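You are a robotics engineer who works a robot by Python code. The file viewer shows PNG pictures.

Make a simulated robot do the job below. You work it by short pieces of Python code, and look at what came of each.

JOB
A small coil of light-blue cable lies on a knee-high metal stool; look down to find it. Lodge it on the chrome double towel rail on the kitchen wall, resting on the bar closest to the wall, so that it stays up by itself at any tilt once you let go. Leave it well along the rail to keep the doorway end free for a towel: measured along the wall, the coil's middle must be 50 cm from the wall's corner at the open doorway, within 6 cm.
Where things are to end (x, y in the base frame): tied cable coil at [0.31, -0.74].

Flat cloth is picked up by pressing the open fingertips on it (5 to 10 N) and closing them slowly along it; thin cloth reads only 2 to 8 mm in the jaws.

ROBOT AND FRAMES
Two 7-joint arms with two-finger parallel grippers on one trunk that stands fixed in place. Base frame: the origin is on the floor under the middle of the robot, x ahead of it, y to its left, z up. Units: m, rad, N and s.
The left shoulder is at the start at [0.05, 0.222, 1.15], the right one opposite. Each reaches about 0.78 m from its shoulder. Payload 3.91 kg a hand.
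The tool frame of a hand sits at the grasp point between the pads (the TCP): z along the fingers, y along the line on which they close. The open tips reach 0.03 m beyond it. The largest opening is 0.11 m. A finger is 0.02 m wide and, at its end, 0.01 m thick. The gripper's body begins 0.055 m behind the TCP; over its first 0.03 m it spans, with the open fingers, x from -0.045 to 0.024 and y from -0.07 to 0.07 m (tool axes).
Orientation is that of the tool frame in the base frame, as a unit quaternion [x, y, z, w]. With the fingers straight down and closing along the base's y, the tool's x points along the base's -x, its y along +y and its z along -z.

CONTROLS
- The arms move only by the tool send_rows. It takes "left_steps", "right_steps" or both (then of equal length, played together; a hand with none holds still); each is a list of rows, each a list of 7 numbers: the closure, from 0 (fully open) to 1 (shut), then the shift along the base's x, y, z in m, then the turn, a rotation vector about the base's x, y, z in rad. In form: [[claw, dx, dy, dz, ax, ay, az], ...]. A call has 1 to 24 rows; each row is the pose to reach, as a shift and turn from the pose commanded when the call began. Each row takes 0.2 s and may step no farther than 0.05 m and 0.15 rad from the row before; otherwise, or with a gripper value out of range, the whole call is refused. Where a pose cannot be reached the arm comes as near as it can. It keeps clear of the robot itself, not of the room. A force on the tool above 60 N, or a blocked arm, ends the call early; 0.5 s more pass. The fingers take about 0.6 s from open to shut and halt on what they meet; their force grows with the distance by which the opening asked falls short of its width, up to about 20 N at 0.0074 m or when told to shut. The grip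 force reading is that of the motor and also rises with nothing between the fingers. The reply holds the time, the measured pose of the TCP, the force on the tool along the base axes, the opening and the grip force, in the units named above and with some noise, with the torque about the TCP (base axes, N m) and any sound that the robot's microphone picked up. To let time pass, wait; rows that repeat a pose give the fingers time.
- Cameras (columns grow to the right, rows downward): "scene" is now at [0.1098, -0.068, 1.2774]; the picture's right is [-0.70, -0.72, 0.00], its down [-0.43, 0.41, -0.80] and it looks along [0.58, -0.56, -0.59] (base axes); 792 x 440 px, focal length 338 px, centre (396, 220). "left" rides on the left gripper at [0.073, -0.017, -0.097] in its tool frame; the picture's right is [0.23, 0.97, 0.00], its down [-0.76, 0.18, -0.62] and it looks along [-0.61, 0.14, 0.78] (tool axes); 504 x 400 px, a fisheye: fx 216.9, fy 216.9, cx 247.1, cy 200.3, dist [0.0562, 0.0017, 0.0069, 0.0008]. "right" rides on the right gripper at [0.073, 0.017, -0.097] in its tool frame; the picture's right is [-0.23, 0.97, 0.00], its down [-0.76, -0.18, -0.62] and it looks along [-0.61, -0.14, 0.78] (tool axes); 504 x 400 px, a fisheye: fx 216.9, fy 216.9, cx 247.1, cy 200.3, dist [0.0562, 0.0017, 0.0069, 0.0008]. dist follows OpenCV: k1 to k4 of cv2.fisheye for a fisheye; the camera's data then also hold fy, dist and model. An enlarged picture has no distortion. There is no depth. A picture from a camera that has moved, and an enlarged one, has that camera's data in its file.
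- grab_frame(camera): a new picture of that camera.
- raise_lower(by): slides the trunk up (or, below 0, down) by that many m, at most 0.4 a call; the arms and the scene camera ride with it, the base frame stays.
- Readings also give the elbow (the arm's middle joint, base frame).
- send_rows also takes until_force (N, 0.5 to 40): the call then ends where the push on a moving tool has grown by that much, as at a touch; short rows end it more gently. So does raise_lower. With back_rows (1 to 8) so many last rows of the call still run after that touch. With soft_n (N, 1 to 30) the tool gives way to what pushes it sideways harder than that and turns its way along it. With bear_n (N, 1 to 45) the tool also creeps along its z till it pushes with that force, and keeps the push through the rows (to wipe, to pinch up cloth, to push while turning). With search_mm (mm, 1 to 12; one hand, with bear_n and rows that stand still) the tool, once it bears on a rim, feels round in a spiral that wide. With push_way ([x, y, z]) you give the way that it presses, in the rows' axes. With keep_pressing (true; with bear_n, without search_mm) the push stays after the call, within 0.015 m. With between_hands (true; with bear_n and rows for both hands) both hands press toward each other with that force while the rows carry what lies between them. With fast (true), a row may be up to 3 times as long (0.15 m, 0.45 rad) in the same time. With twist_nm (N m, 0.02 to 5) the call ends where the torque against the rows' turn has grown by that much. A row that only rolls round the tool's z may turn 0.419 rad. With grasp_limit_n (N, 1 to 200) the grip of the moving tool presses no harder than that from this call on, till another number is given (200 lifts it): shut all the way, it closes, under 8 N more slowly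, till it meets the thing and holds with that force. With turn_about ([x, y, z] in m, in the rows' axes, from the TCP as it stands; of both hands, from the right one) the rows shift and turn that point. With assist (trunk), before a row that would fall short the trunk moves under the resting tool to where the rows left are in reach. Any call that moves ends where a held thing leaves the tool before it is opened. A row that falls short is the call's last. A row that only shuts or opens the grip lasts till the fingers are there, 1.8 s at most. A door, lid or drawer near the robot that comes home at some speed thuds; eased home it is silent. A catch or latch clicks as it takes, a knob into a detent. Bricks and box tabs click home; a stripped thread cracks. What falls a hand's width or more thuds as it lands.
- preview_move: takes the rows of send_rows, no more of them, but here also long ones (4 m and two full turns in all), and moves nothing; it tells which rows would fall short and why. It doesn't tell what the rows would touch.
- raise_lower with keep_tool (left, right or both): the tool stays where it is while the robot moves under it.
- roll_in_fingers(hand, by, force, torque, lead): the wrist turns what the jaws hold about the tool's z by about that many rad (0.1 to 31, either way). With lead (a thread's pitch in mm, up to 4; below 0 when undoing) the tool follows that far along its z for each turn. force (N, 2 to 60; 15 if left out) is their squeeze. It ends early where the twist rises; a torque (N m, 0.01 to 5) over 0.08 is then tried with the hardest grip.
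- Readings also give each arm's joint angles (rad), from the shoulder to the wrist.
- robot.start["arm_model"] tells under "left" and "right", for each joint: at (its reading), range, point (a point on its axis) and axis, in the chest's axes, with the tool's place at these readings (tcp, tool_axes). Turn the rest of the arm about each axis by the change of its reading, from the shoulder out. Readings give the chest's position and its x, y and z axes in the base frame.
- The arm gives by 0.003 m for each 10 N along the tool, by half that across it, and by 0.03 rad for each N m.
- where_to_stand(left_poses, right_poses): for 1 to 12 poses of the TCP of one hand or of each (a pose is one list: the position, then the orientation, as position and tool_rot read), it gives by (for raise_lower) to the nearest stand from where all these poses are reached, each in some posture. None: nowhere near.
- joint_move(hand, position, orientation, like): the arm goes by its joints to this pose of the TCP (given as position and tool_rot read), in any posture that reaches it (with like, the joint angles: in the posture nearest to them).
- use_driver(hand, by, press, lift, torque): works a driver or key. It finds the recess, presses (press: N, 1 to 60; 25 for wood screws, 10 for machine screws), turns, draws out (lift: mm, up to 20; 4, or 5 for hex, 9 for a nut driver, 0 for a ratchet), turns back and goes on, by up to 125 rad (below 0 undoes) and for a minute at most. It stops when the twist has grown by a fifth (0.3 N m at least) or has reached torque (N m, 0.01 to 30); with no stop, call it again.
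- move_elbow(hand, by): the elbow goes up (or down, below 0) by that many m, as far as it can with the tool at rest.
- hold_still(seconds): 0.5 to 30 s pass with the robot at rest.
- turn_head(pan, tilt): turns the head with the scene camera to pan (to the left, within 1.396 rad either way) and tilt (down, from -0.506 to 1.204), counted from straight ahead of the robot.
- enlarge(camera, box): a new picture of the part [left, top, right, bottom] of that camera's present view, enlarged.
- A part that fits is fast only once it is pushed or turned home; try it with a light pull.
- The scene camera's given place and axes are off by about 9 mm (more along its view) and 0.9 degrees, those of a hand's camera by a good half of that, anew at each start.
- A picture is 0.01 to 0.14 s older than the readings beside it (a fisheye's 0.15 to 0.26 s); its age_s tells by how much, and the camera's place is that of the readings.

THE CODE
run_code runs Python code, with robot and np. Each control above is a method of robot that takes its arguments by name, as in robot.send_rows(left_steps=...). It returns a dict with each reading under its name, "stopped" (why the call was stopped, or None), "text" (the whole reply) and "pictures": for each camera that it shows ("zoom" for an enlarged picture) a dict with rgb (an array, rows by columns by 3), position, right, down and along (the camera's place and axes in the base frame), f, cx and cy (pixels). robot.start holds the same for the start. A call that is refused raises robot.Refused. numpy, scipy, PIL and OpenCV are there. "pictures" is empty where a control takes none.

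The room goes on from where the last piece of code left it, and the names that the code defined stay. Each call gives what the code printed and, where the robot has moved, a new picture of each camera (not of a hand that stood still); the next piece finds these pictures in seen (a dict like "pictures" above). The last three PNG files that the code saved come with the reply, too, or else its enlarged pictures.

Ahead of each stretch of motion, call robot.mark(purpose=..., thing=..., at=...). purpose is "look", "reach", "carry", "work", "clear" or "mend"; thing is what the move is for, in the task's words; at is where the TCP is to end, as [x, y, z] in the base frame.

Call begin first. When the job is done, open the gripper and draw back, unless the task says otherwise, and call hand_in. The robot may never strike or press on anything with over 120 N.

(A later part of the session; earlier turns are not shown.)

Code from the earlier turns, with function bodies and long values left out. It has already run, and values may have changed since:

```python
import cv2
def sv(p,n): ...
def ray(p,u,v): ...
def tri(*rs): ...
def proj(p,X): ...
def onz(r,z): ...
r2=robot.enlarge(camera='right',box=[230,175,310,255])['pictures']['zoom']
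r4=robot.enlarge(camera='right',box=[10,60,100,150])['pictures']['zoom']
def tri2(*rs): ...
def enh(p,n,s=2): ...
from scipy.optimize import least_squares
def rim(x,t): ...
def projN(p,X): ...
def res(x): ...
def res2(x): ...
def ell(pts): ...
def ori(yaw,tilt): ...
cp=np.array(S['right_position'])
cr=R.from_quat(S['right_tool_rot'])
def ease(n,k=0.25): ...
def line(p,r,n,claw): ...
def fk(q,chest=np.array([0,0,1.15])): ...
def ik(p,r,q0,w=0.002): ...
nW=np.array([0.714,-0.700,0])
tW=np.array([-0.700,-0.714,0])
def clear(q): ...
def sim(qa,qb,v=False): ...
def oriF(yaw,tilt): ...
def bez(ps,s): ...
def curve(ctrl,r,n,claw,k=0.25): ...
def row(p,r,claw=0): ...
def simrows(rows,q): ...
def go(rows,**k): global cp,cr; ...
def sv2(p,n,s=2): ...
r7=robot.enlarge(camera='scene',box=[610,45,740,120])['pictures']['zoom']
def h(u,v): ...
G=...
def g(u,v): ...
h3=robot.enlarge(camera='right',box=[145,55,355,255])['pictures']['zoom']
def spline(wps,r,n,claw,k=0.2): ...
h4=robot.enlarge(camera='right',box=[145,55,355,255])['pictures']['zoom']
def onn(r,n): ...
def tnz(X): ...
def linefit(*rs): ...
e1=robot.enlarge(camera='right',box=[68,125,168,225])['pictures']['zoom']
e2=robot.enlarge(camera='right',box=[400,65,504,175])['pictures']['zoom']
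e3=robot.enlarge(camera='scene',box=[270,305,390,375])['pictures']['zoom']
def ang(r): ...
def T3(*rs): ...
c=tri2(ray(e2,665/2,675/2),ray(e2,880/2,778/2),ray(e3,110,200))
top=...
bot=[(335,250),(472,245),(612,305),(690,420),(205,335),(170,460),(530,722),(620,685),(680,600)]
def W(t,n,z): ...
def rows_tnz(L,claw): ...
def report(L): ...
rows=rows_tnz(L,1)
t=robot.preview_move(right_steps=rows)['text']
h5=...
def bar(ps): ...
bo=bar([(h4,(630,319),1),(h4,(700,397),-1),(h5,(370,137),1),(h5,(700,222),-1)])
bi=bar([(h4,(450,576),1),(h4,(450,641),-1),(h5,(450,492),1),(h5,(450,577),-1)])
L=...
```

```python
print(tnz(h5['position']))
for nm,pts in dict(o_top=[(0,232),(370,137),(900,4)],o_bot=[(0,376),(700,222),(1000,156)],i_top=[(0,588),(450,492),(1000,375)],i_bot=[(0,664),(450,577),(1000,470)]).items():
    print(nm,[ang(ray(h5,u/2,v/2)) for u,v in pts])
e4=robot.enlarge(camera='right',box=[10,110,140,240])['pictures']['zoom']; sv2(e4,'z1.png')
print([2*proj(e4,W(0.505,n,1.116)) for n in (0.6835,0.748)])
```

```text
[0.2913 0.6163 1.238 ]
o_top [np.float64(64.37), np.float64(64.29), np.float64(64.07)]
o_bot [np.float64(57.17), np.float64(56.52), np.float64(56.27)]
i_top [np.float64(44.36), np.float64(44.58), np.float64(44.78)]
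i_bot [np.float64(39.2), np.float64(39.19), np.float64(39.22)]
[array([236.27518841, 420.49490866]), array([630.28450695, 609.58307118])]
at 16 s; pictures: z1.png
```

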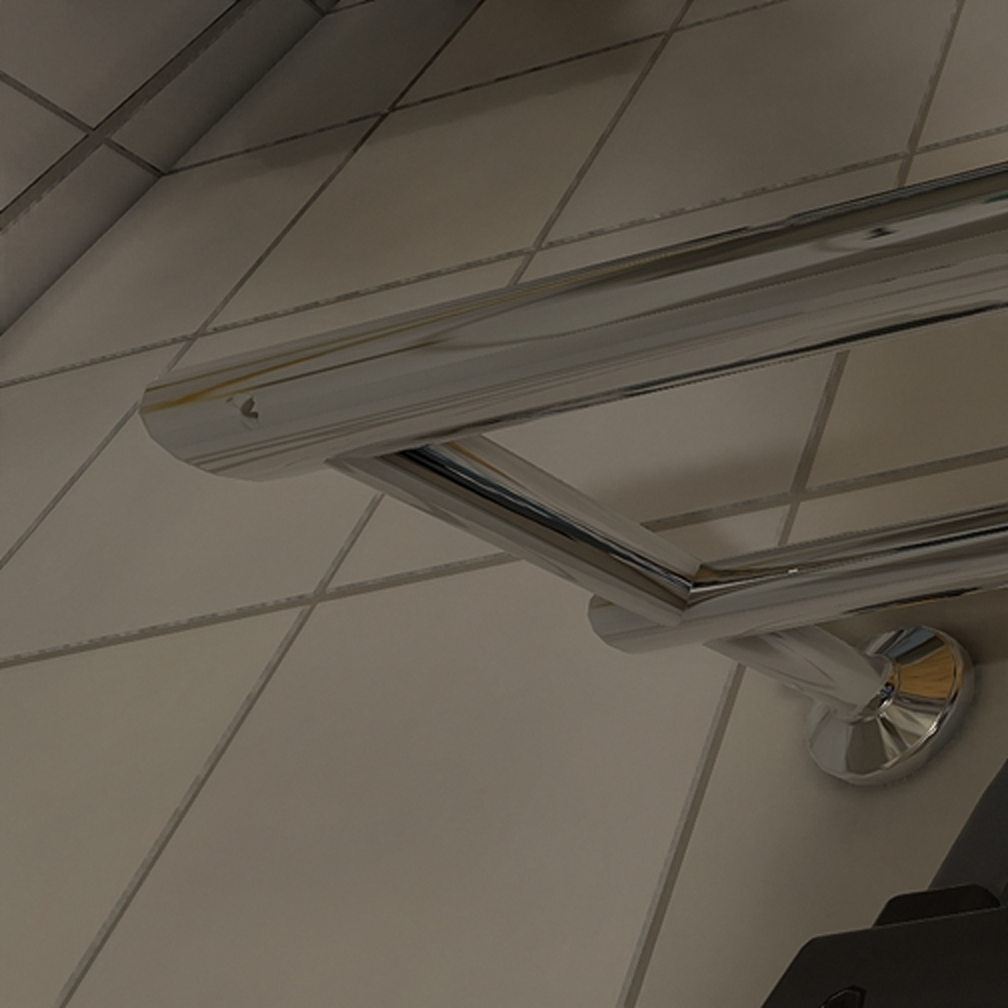

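```python
n0=0.725
L=[(0.305,0.723,1.174,22),(0.305,n0,1.170,20.5)]+[(0.305,n0,z,20) for z in np.arange(1.1675,1.149,-0.002)]
r=go(rows_tnz(L,1),until_force=2.5);print(tnz(cp))
h6=robot.enlarge(camera='right',box=[145,55,355,255])['pictures']['zoom']; sv2(h6,'z2.png')
```

```text
time_s: 17.6
left_position: [0.3402, -0.0199, 1.2922]
left_tool_rot: [-0.001, 1.0, -0.001, 0.0]
left_force: [0.1, 0.3, -1.0]
left_wrist_torque: [0.0, -0.06, -0.01]
left_gripper_width: 0.1097
left_grip_force: 0.1
left_joint angles: [2.29, 0.082, -1.365, 1.216, -0.929, 2.005, -1.78]
left_elbow: [0.271, 0.228, 1.3495]
right_position: [0.3031, -0.7256, 1.1724]
right_tool_rot: [0.362, 0.916, -0.064, 0.164]
right_force: [-0.8, -0.2, 0.3]
right_wrist_torque: [-0.06, -0.01, 0.04]
right_gripper_width: 0.0894
right_grip_force: 12.4
right_joint angles: [2.248, 0.559, 1.457, 0.937, 1.216, 1.447, 2.327]
right_elbow: [0.2385, -0.398, 1.3007]
right joints allow a turn about the tool's z of: [0.698, -5.76]
trunk travel left (down, up): [-0.393, 0.09]
chest position: [0.0003, 0.0002, 1.1513]
chest axes: [[1.0, 0.0, 0.0], [0.0, 1.0, 0.0], [0.0, 0.0, 1.0]]
head pan, tilt: [-0.85, -0.002]
stops so far: 1
stopped in row 4 (right hand): the force on the tool changed by as much as was asked; the commanded pose now lies on the row's line, as far along as the tool got
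[0.3059 0.7243 1.1724]
at 18 s; pictures: scene, right, z2.png
```

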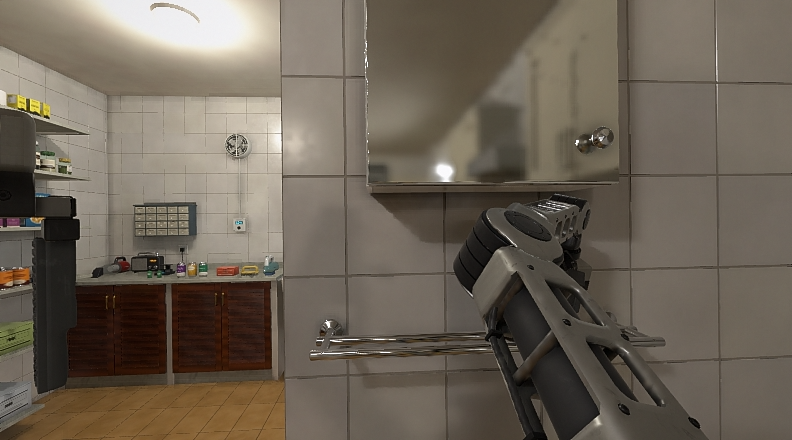

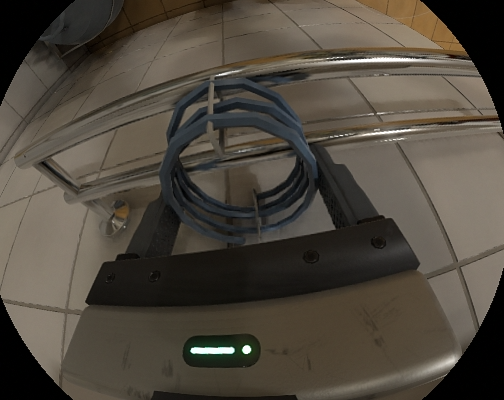

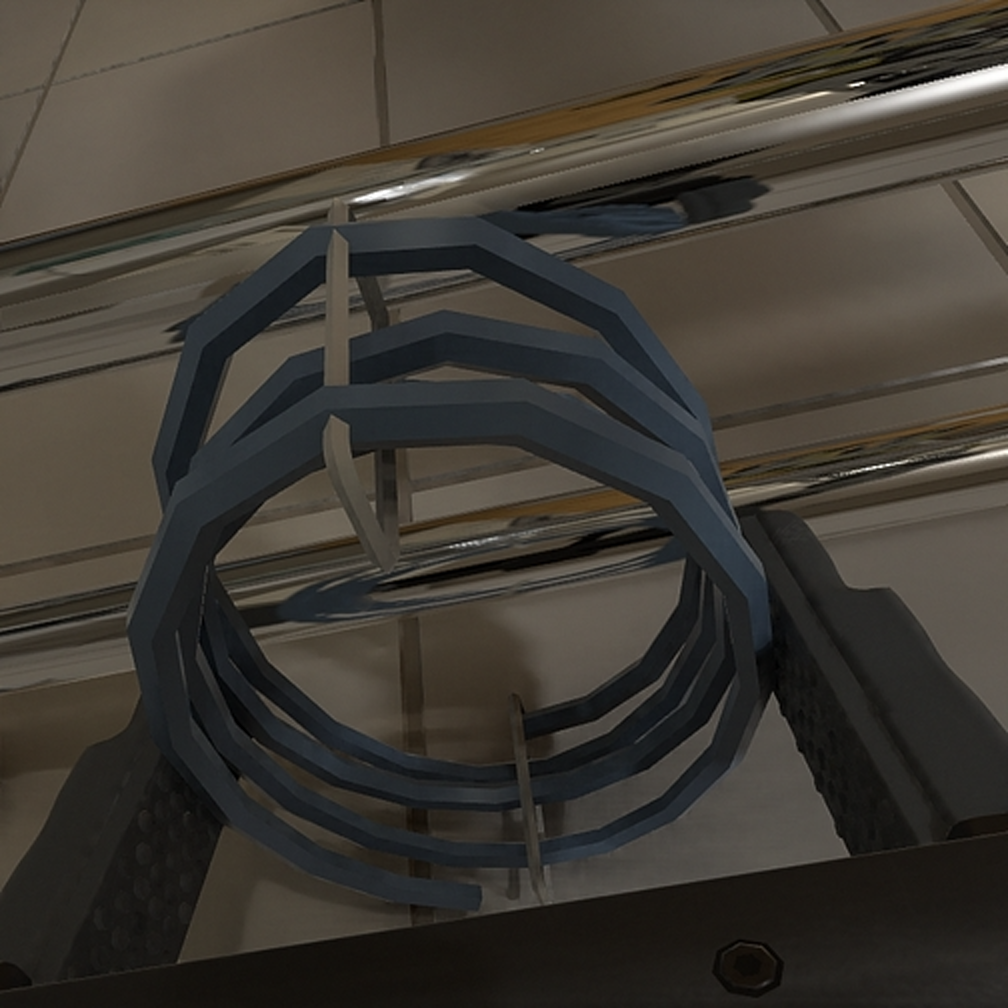

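```python
L=[(0.3055,0.7243+0.003*s,1.1724-0.006*s,20.3-4*s) for s in (0.25,0.5,0.75,1)]
r=go(rows_tnz(L,1),until_force=3);print(tnz(cp))
robot.mark(purpose='clear',thing='coil of light-blue cable',at=W(0.25,0.53,1.19).tolist())
r=go([[0.14,0,0,0,0,0,0],[0,0,0,0,0,0,0]])
h7=robot.enlarge(camera='right',box=[145,55,355,255])['pictures']['zoom']; sv2(h7,'z2.png')
```

```text
time_s: 18.6
left_position: [0.3402, -0.0199, 1.2922]
left_tool_rot: [-0.001, 1.0, -0.001, 0.0]
left_force: [0.2, 0.8, -0.5]
left_wrist_torque: [-0.01, -0.01, -0.01]
left_gripper_width: 0.1097
left_grip_force: 0.0
left_joint angles: [2.29, 0.082, -1.365, 1.216, -0.929, 2.005, -1.78]
left_elbow: [0.271, 0.228, 1.3495]
right_position: [0.3051, -0.7264, 1.1728]
right_tool_rot: [0.361, 0.917, -0.062, 0.156]
right_force: [-0.5, -0.1, 0.0]
right_wrist_torque: [0.05, -0.07, 0.03]
right_gripper_width: 0.0894
right_grip_force: 11.8
right_joint angles: [2.243, 0.565, 1.456, 0.911, 1.208, 1.464, 2.344]
right_elbow: [0.2367, -0.3997, 1.3028]
right joints allow a turn about the tool's z of: [0.698, -5.76]
trunk travel left (down, up): [-0.393, 0.09]
chest position: [0.0003, 0.0002, 1.1513]
chest axes: [[1.0, 0.0, 0.0], [0.0, 1.0, 0.0], [0.0, 0.0, 1.0]]
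head pan, tilt: [-0.85, -0.002]
stops so far: 1
stopped in row 2 (right hand): the force on the tool changed by as much as was asked; the commanded pose now lies on the row's line, as far along as the tool got
[0.3051 0.7263 1.1728]
time_s: 19.6
left_position: [0.3402, -0.02, 1.2922]
left_tool_rot: [-0.001, 1.0, -0.001, 0.0]
left_force: [-0.4, 0.0, -0.4]
left_mean force: [-0.32, -0.13, 0.02]
left_wrist_torque: [-0.03, -0.02, 0.02]
left_gripper_width: 0.1097
left_grip_force: 0.1
left_joint angles: [2.29, 0.082, -1.365, 1.216, -0.929, 2.005, -1.78]
left_elbow: [0.271, 0.228, 1.3495]
right_position: [0.3039, -0.7249, 1.1712]
right_tool_rot: [0.362, 0.918, -0.06, 0.153]
right_force: [-0.9, -1.2, 0.7]
right_mean force: [-0.08, -0.15, 0.16]
right_wrist_torque: [0.0, 0.03, 0.02]
right_gripper_width: 0.1097
right_grip_force: 0.1
right_joint angles: [2.241, 0.569, 1.456, 0.906, 1.204, 1.471, 2.347]
right_elbow: [0.2346, -0.3983, 1.3012]
right joints allow a turn about the tool's z of: [0.698, -5.76]
trunk travel left (down, up): [-0.393, 0.09]
chest position: [0.0003, 0.0002, 1.1514]
chest axes: [[1.0, 0.0, 0.0], [0.0, 1.0, 0.0], [0.0, 0.0, 1.0]]
head pan, tilt: [-0.85, -0.002]
stops so far: 1
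at 20 s; pictures: scene, right, z2.png
```

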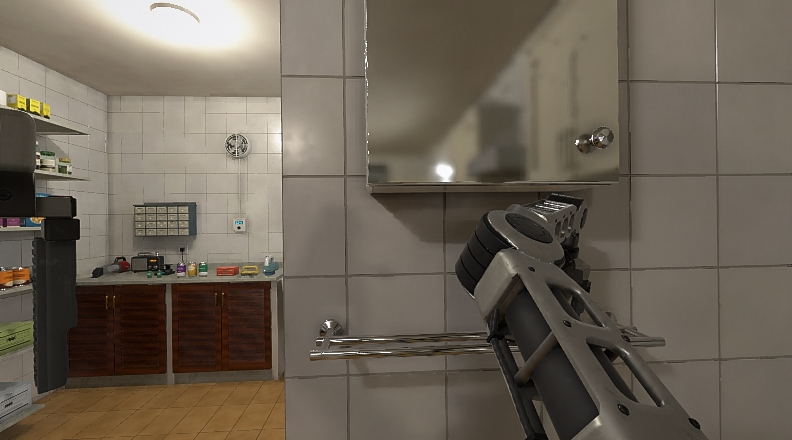

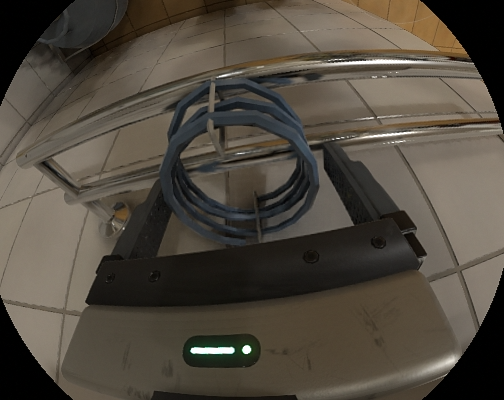

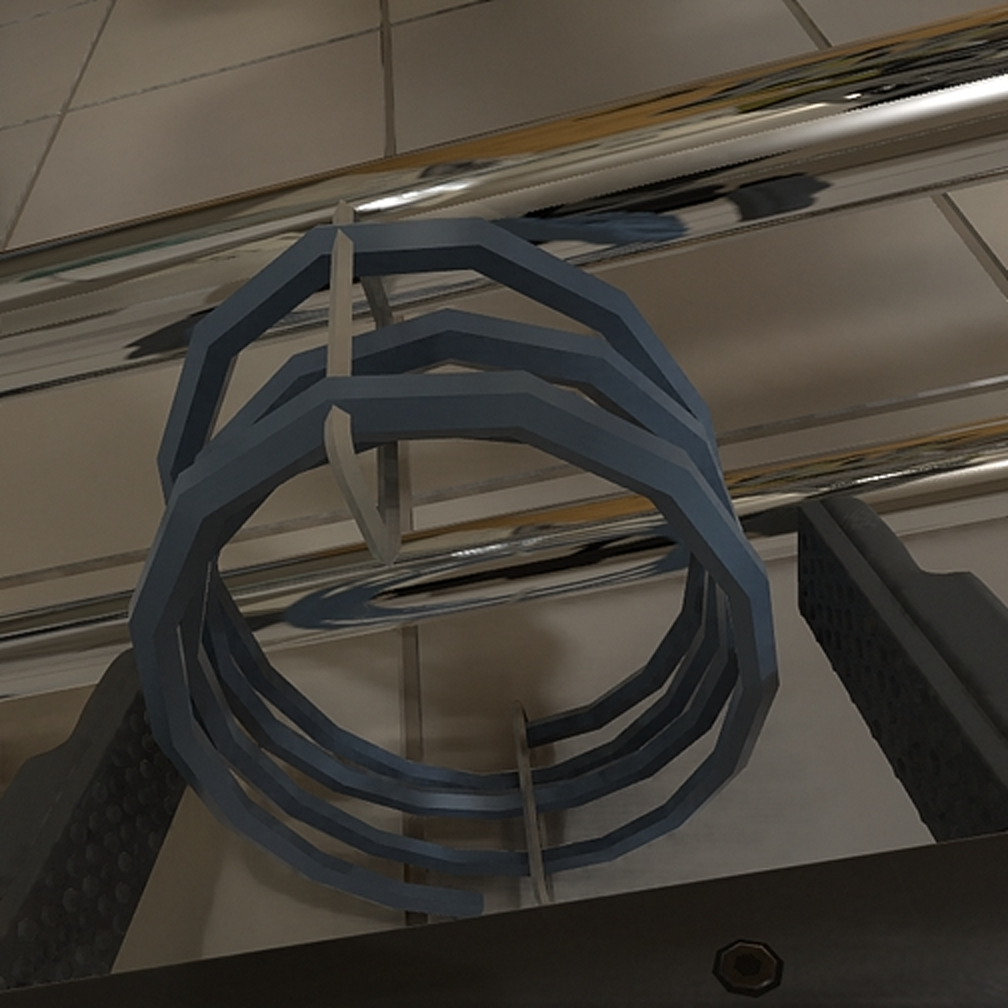

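```python
a=tnz(cp)
L=[bez([[*a,19],[0.306,0.69,1.183,25],[0.308,0.62,1.185,31],[0.31,0.55,1.175,36]],s) for s in ease(9)]
report(L)
rows=rows_tnz(L,0)
t=robot.preview_move(right_steps=rows)['text'];print(t)
if t.startswith('every'):
    robot.mark(purpose='clear',thing='coil of light-blue cable',at=W(0.31,0.55,1.175).tolist())
    r=go(rows)
    u=proj(r['pictures']['right'] if 'right' in r['pictures'] else robot.grab_frame(camera='right')['pictures']['right'],W(0.31,0.73,1.145));print(u)
    h8=robot.enlarge(camera='right',box=[int(u[0]-45),int(u[1]-45),int(u[0]+45),int(u[1]+45)])['pictures']['zoom']; sv2(h8,'z2.png')
```

```text
[ 0.305  0.723  1.174 19.59 ] wrist gap 0.011 coil gaps [0.007 0.007]
[ 0.306  0.71   1.176 21.358] wrist gap 0.011 coil gaps [0.009 0.01 ]
[ 0.306  0.689  1.179 23.995] wrist gap 0.023 coil gaps [0.012 0.016]
[ 0.307  0.664  1.181 26.595] wrist gap 0.048 coil gaps [0.016 0.025]
[ 0.308  0.637  1.182 29.139] wrist gap 0.08 coil gaps [0.021 0.043]
[ 0.308  0.608  1.181 31.608] wrist gap 0.115 coil gaps [0.028 0.068]
[ 0.309  0.577  1.178 33.983] wrist gap 0.152 coil gaps [0.04  0.095]
[ 0.31   0.557  1.176 35.505] wrist gap 0.177 coil gaps [0.055 0.113]
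[ 0.31   0.55   1.175 36.   ] wrist gap 0.185 coil gaps [0.06 0.12]
every row is in reach
time_s: 21.9
left_position: [0.3401, -0.0201, 1.2922]
left_tool_rot: [-0.001, 1.0, -0.001, 0.0]
left_force: [-0.3, 0.1, 0.2]
left_wrist_torque: [-0.01, 0.01, 0.03]
left_gripper_width: 0.1097
left_grip_force: 0.0
left_joint angles: [2.29, 0.082, -1.365, 1.216, -0.929, 2.005, -1.78]
left_elbow: [0.271, 0.228, 1.3495]
right_position: [0.1744, -0.6053, 1.1728]
right_tool_rot: [0.347, 0.887, -0.113, 0.284]
right_force: [0.9, 0.4, -0.2]
right_wrist_torque: [-0.02, 0.03, -0.01]
right_gripper_width: 0.1097
right_grip_force: 0.0
right_joint angles: [2.471, 0.129, 1.311, 1.969, 1.347, 1.246, 1.59]
right_elbow: [0.2273, -0.2795, 1.3831]
right joints allow a turn about the tool's z of: [1.396, -4.712]
trunk travel left (down, up): [-0.393, 0.09]
chest position: [0.0002, 0.0001, 1.1514]
chest axes: [[1.0, 0.0, 0.0001], [0.0, 1.0, 0.0001], [-0.0001, -0.0001, 1.0]]
head pan, tilt: [-0.85, -0.002]
stops so far: 1
[265.47554988 213.29096553]
at 22 s; pictures: scene, right, z2.png
```

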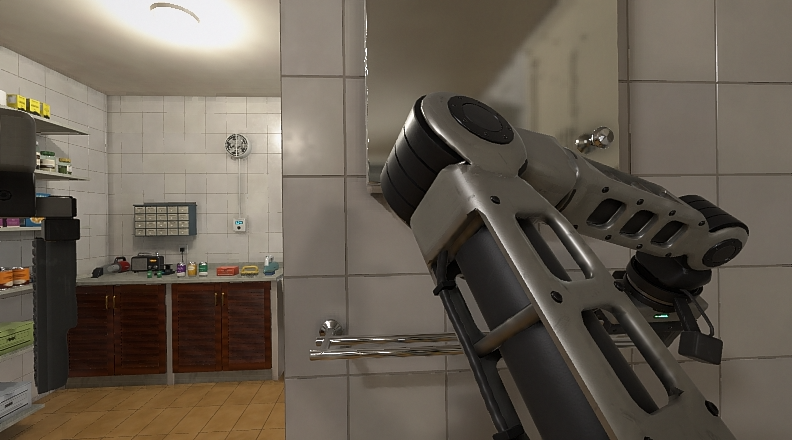

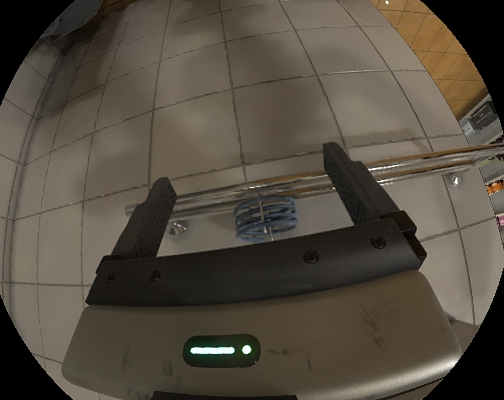

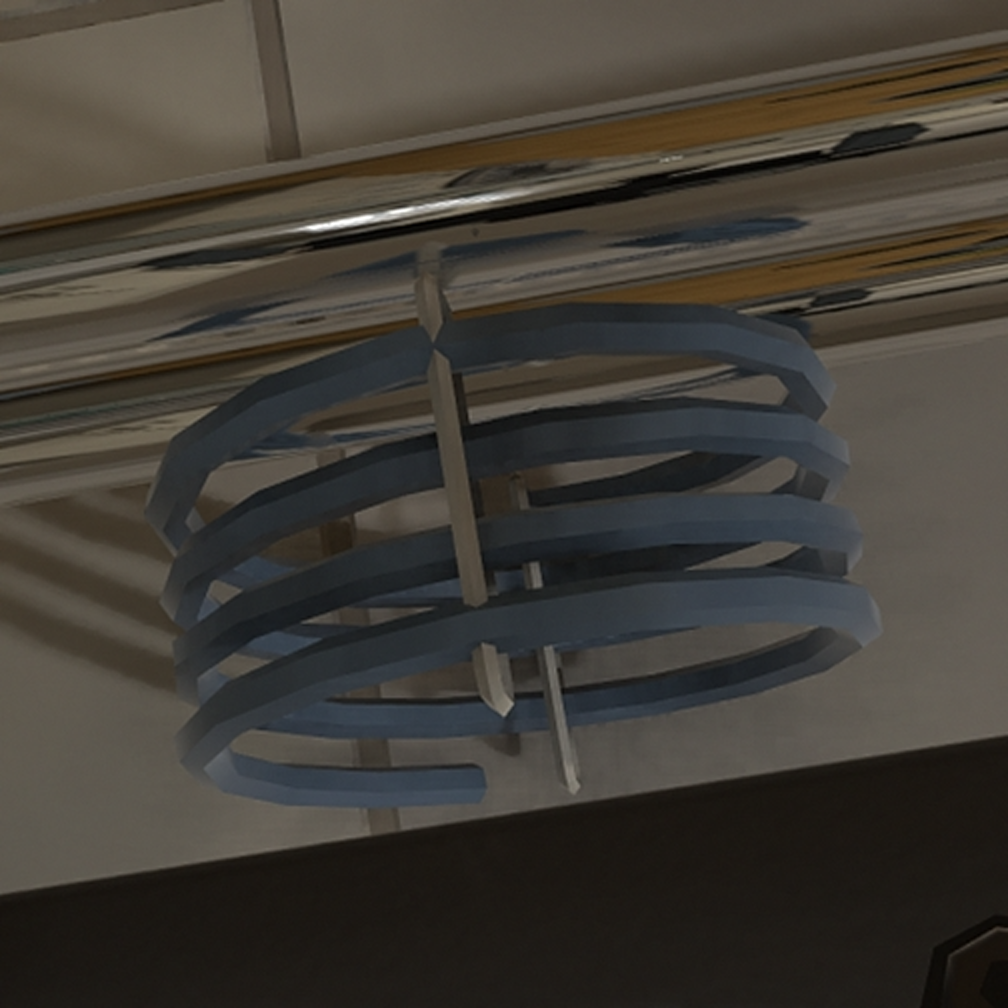

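```python
ft={'near top inner':((390,562),(505,712)),'near top outer':((336,407),(483,645)),'near bot outer':((341,230),(436,348)),'near bot':((343,202),(425,277)),'far bot inner':((519,702),(517,476)),'far top':((545,898),(573,790)),'end top':((483,903),(485,782)),'end bot':((528,735),(528,500))}
for k,(a,b) in ft.items(): print(k,T3(ray(h7,a[0]/2,a[1]/2),ray(h8,b[0]/2,b[1]/2)))
print('outer',bar([(h4,(630,319),1),(h4,(700,397),-1),(h5,(370,137),1),(h5,(700,222),-1),(h8,(285,162),1),(h8,(800,66),1),(h8,(600,282),-1),(h7,(390,157),1),(h7,(935,193),-1)]))
print('inner',bar([(h4,(450,576),1),(h4,(450,641),-1),(h5,(450,492),1),(h5,(450,577),-1),(h8,(330,449),-1),(h8,(950,328),-1),(h7,(408,529),1),(h7,(408,627),-1)]))
print('wall tile cross',T3(ray(e1,290/2,190/2),ray(e4,535/2,255/2)),T3(ray(e1,700/2,545/2),ray(e4,797/2,497/2)))
print('far flange',T3(ray(e4,890/2,705/2),ray(r4,198,454)))
c=tri2(ray(e2,665/2,675/2),ray(e2,880/2,778/2),ray(r2,353,390),ray(r2,275,5));print(c,tnz(np.r_[c,0]))
```

```text
near top inner (array([0.3095, 0.6848, 1.1775]), [0.0013, 0.0013])
near top outer (array([0.31  , 0.67  , 1.1724]), [0.0013, 0.0013])
near bot outer (array([0.3102, 0.6701, 1.1407]), [0.0012, 0.0012])
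near bot (array([0.3104, 0.6709, 1.1325]), [0.0011, 0.0011])
far bot inner (array([0.3073, 0.7776, 1.1315]), [0.0014, 0.0014])
far top (array([0.3064, 0.7757, 1.1788]), [0.0014, 0.0014])
end top (array([0.3194, 0.7834, 1.175 ]), [0.0012, 0.0012])
end bot (array([0.3068, 0.7892, 1.133 ]), [0.0011, 0.0011])
outer [0.6808 1.1229 0.0092]
inner [0.7452 1.1207 0.0088]
wall tile cross (array([0.7276, 0.7913, 0.8452]), [0.0011, 0.0011]) (array([0.5403, 0.8023, 1.0297]), [0.0002, 0.0002])
far flange (array([0.4773, 0.799 , 1.1235]), [0.0001, 0.0001])
[ 0.71326486 -0.4315573 ] [-0.1912  0.8114  0.    ]
at 22 s; pictures: none, as the robot has not moved
```

```python
robot.hold_still(seconds=1.5)
h9=robot.enlarge(camera='right',box=[int(u[0]-45),int(u[1]-45),int(u[0]+45),int(u[1]+45)])['pictures']['zoom']; sv2(h9,'z2.png')
gr=lambda p:cv2.cvtColor(p['rgb'],cv2.COLOR_RGB2GRAY)
for nm,(x0,y0,x1,y1) in dict(coil=(90,160,430,400),bar=(100,30,450,125)).items():
    m=cv2.matchTemplate(gr(h9),gr(h8)[y0:y1,x0:x1],cv2.TM_CCOEFF_NORMED);l=cv2.minMaxLoc(m)[3];print(nm,l[0]-x0,l[1]-y0)
print(W(0.3085,0.731,1.155))
```

```text
coil 4 0
bar 3 1
[ 0.305984 -0.731969  1.155   ]
at 23 s; pictures: scene, z2.png
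```

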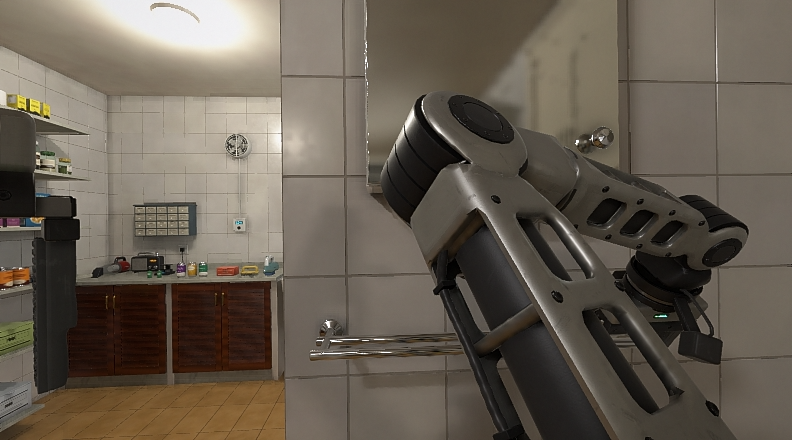

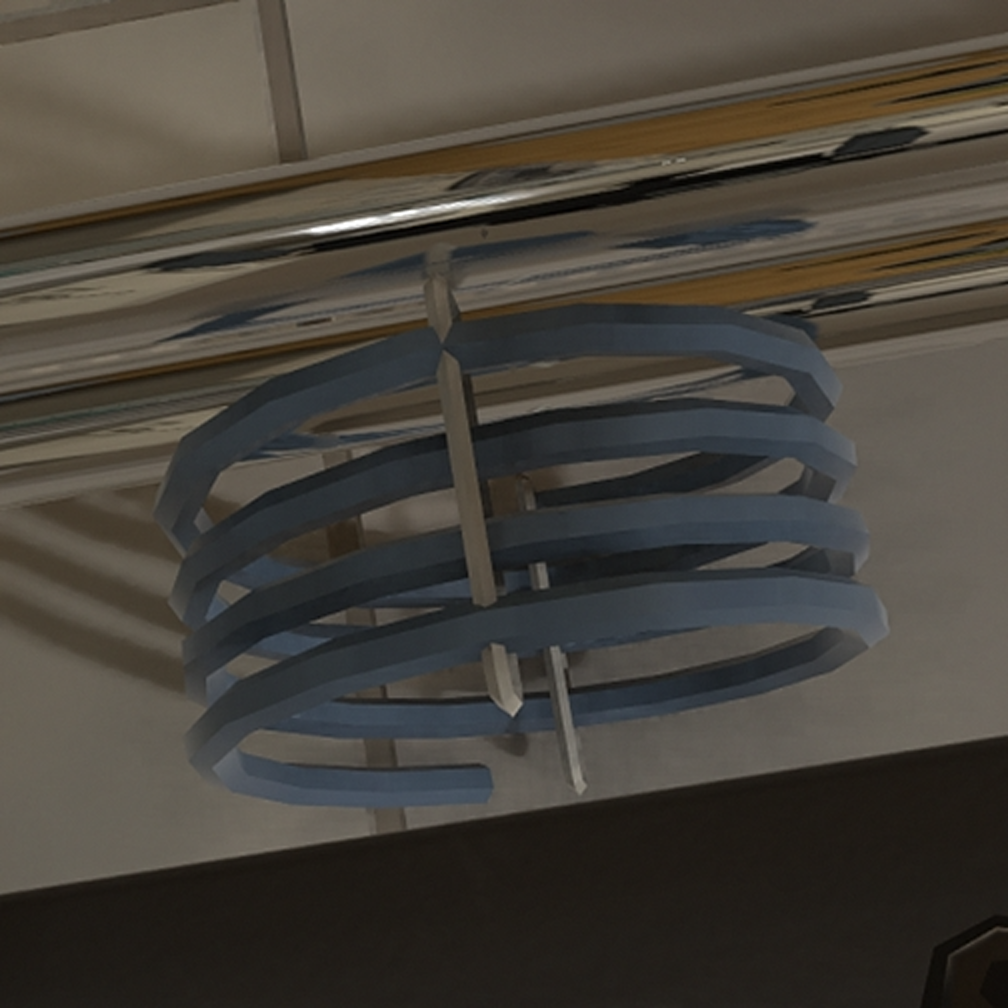

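Request:
hand_in()

```text
Handed in.
```

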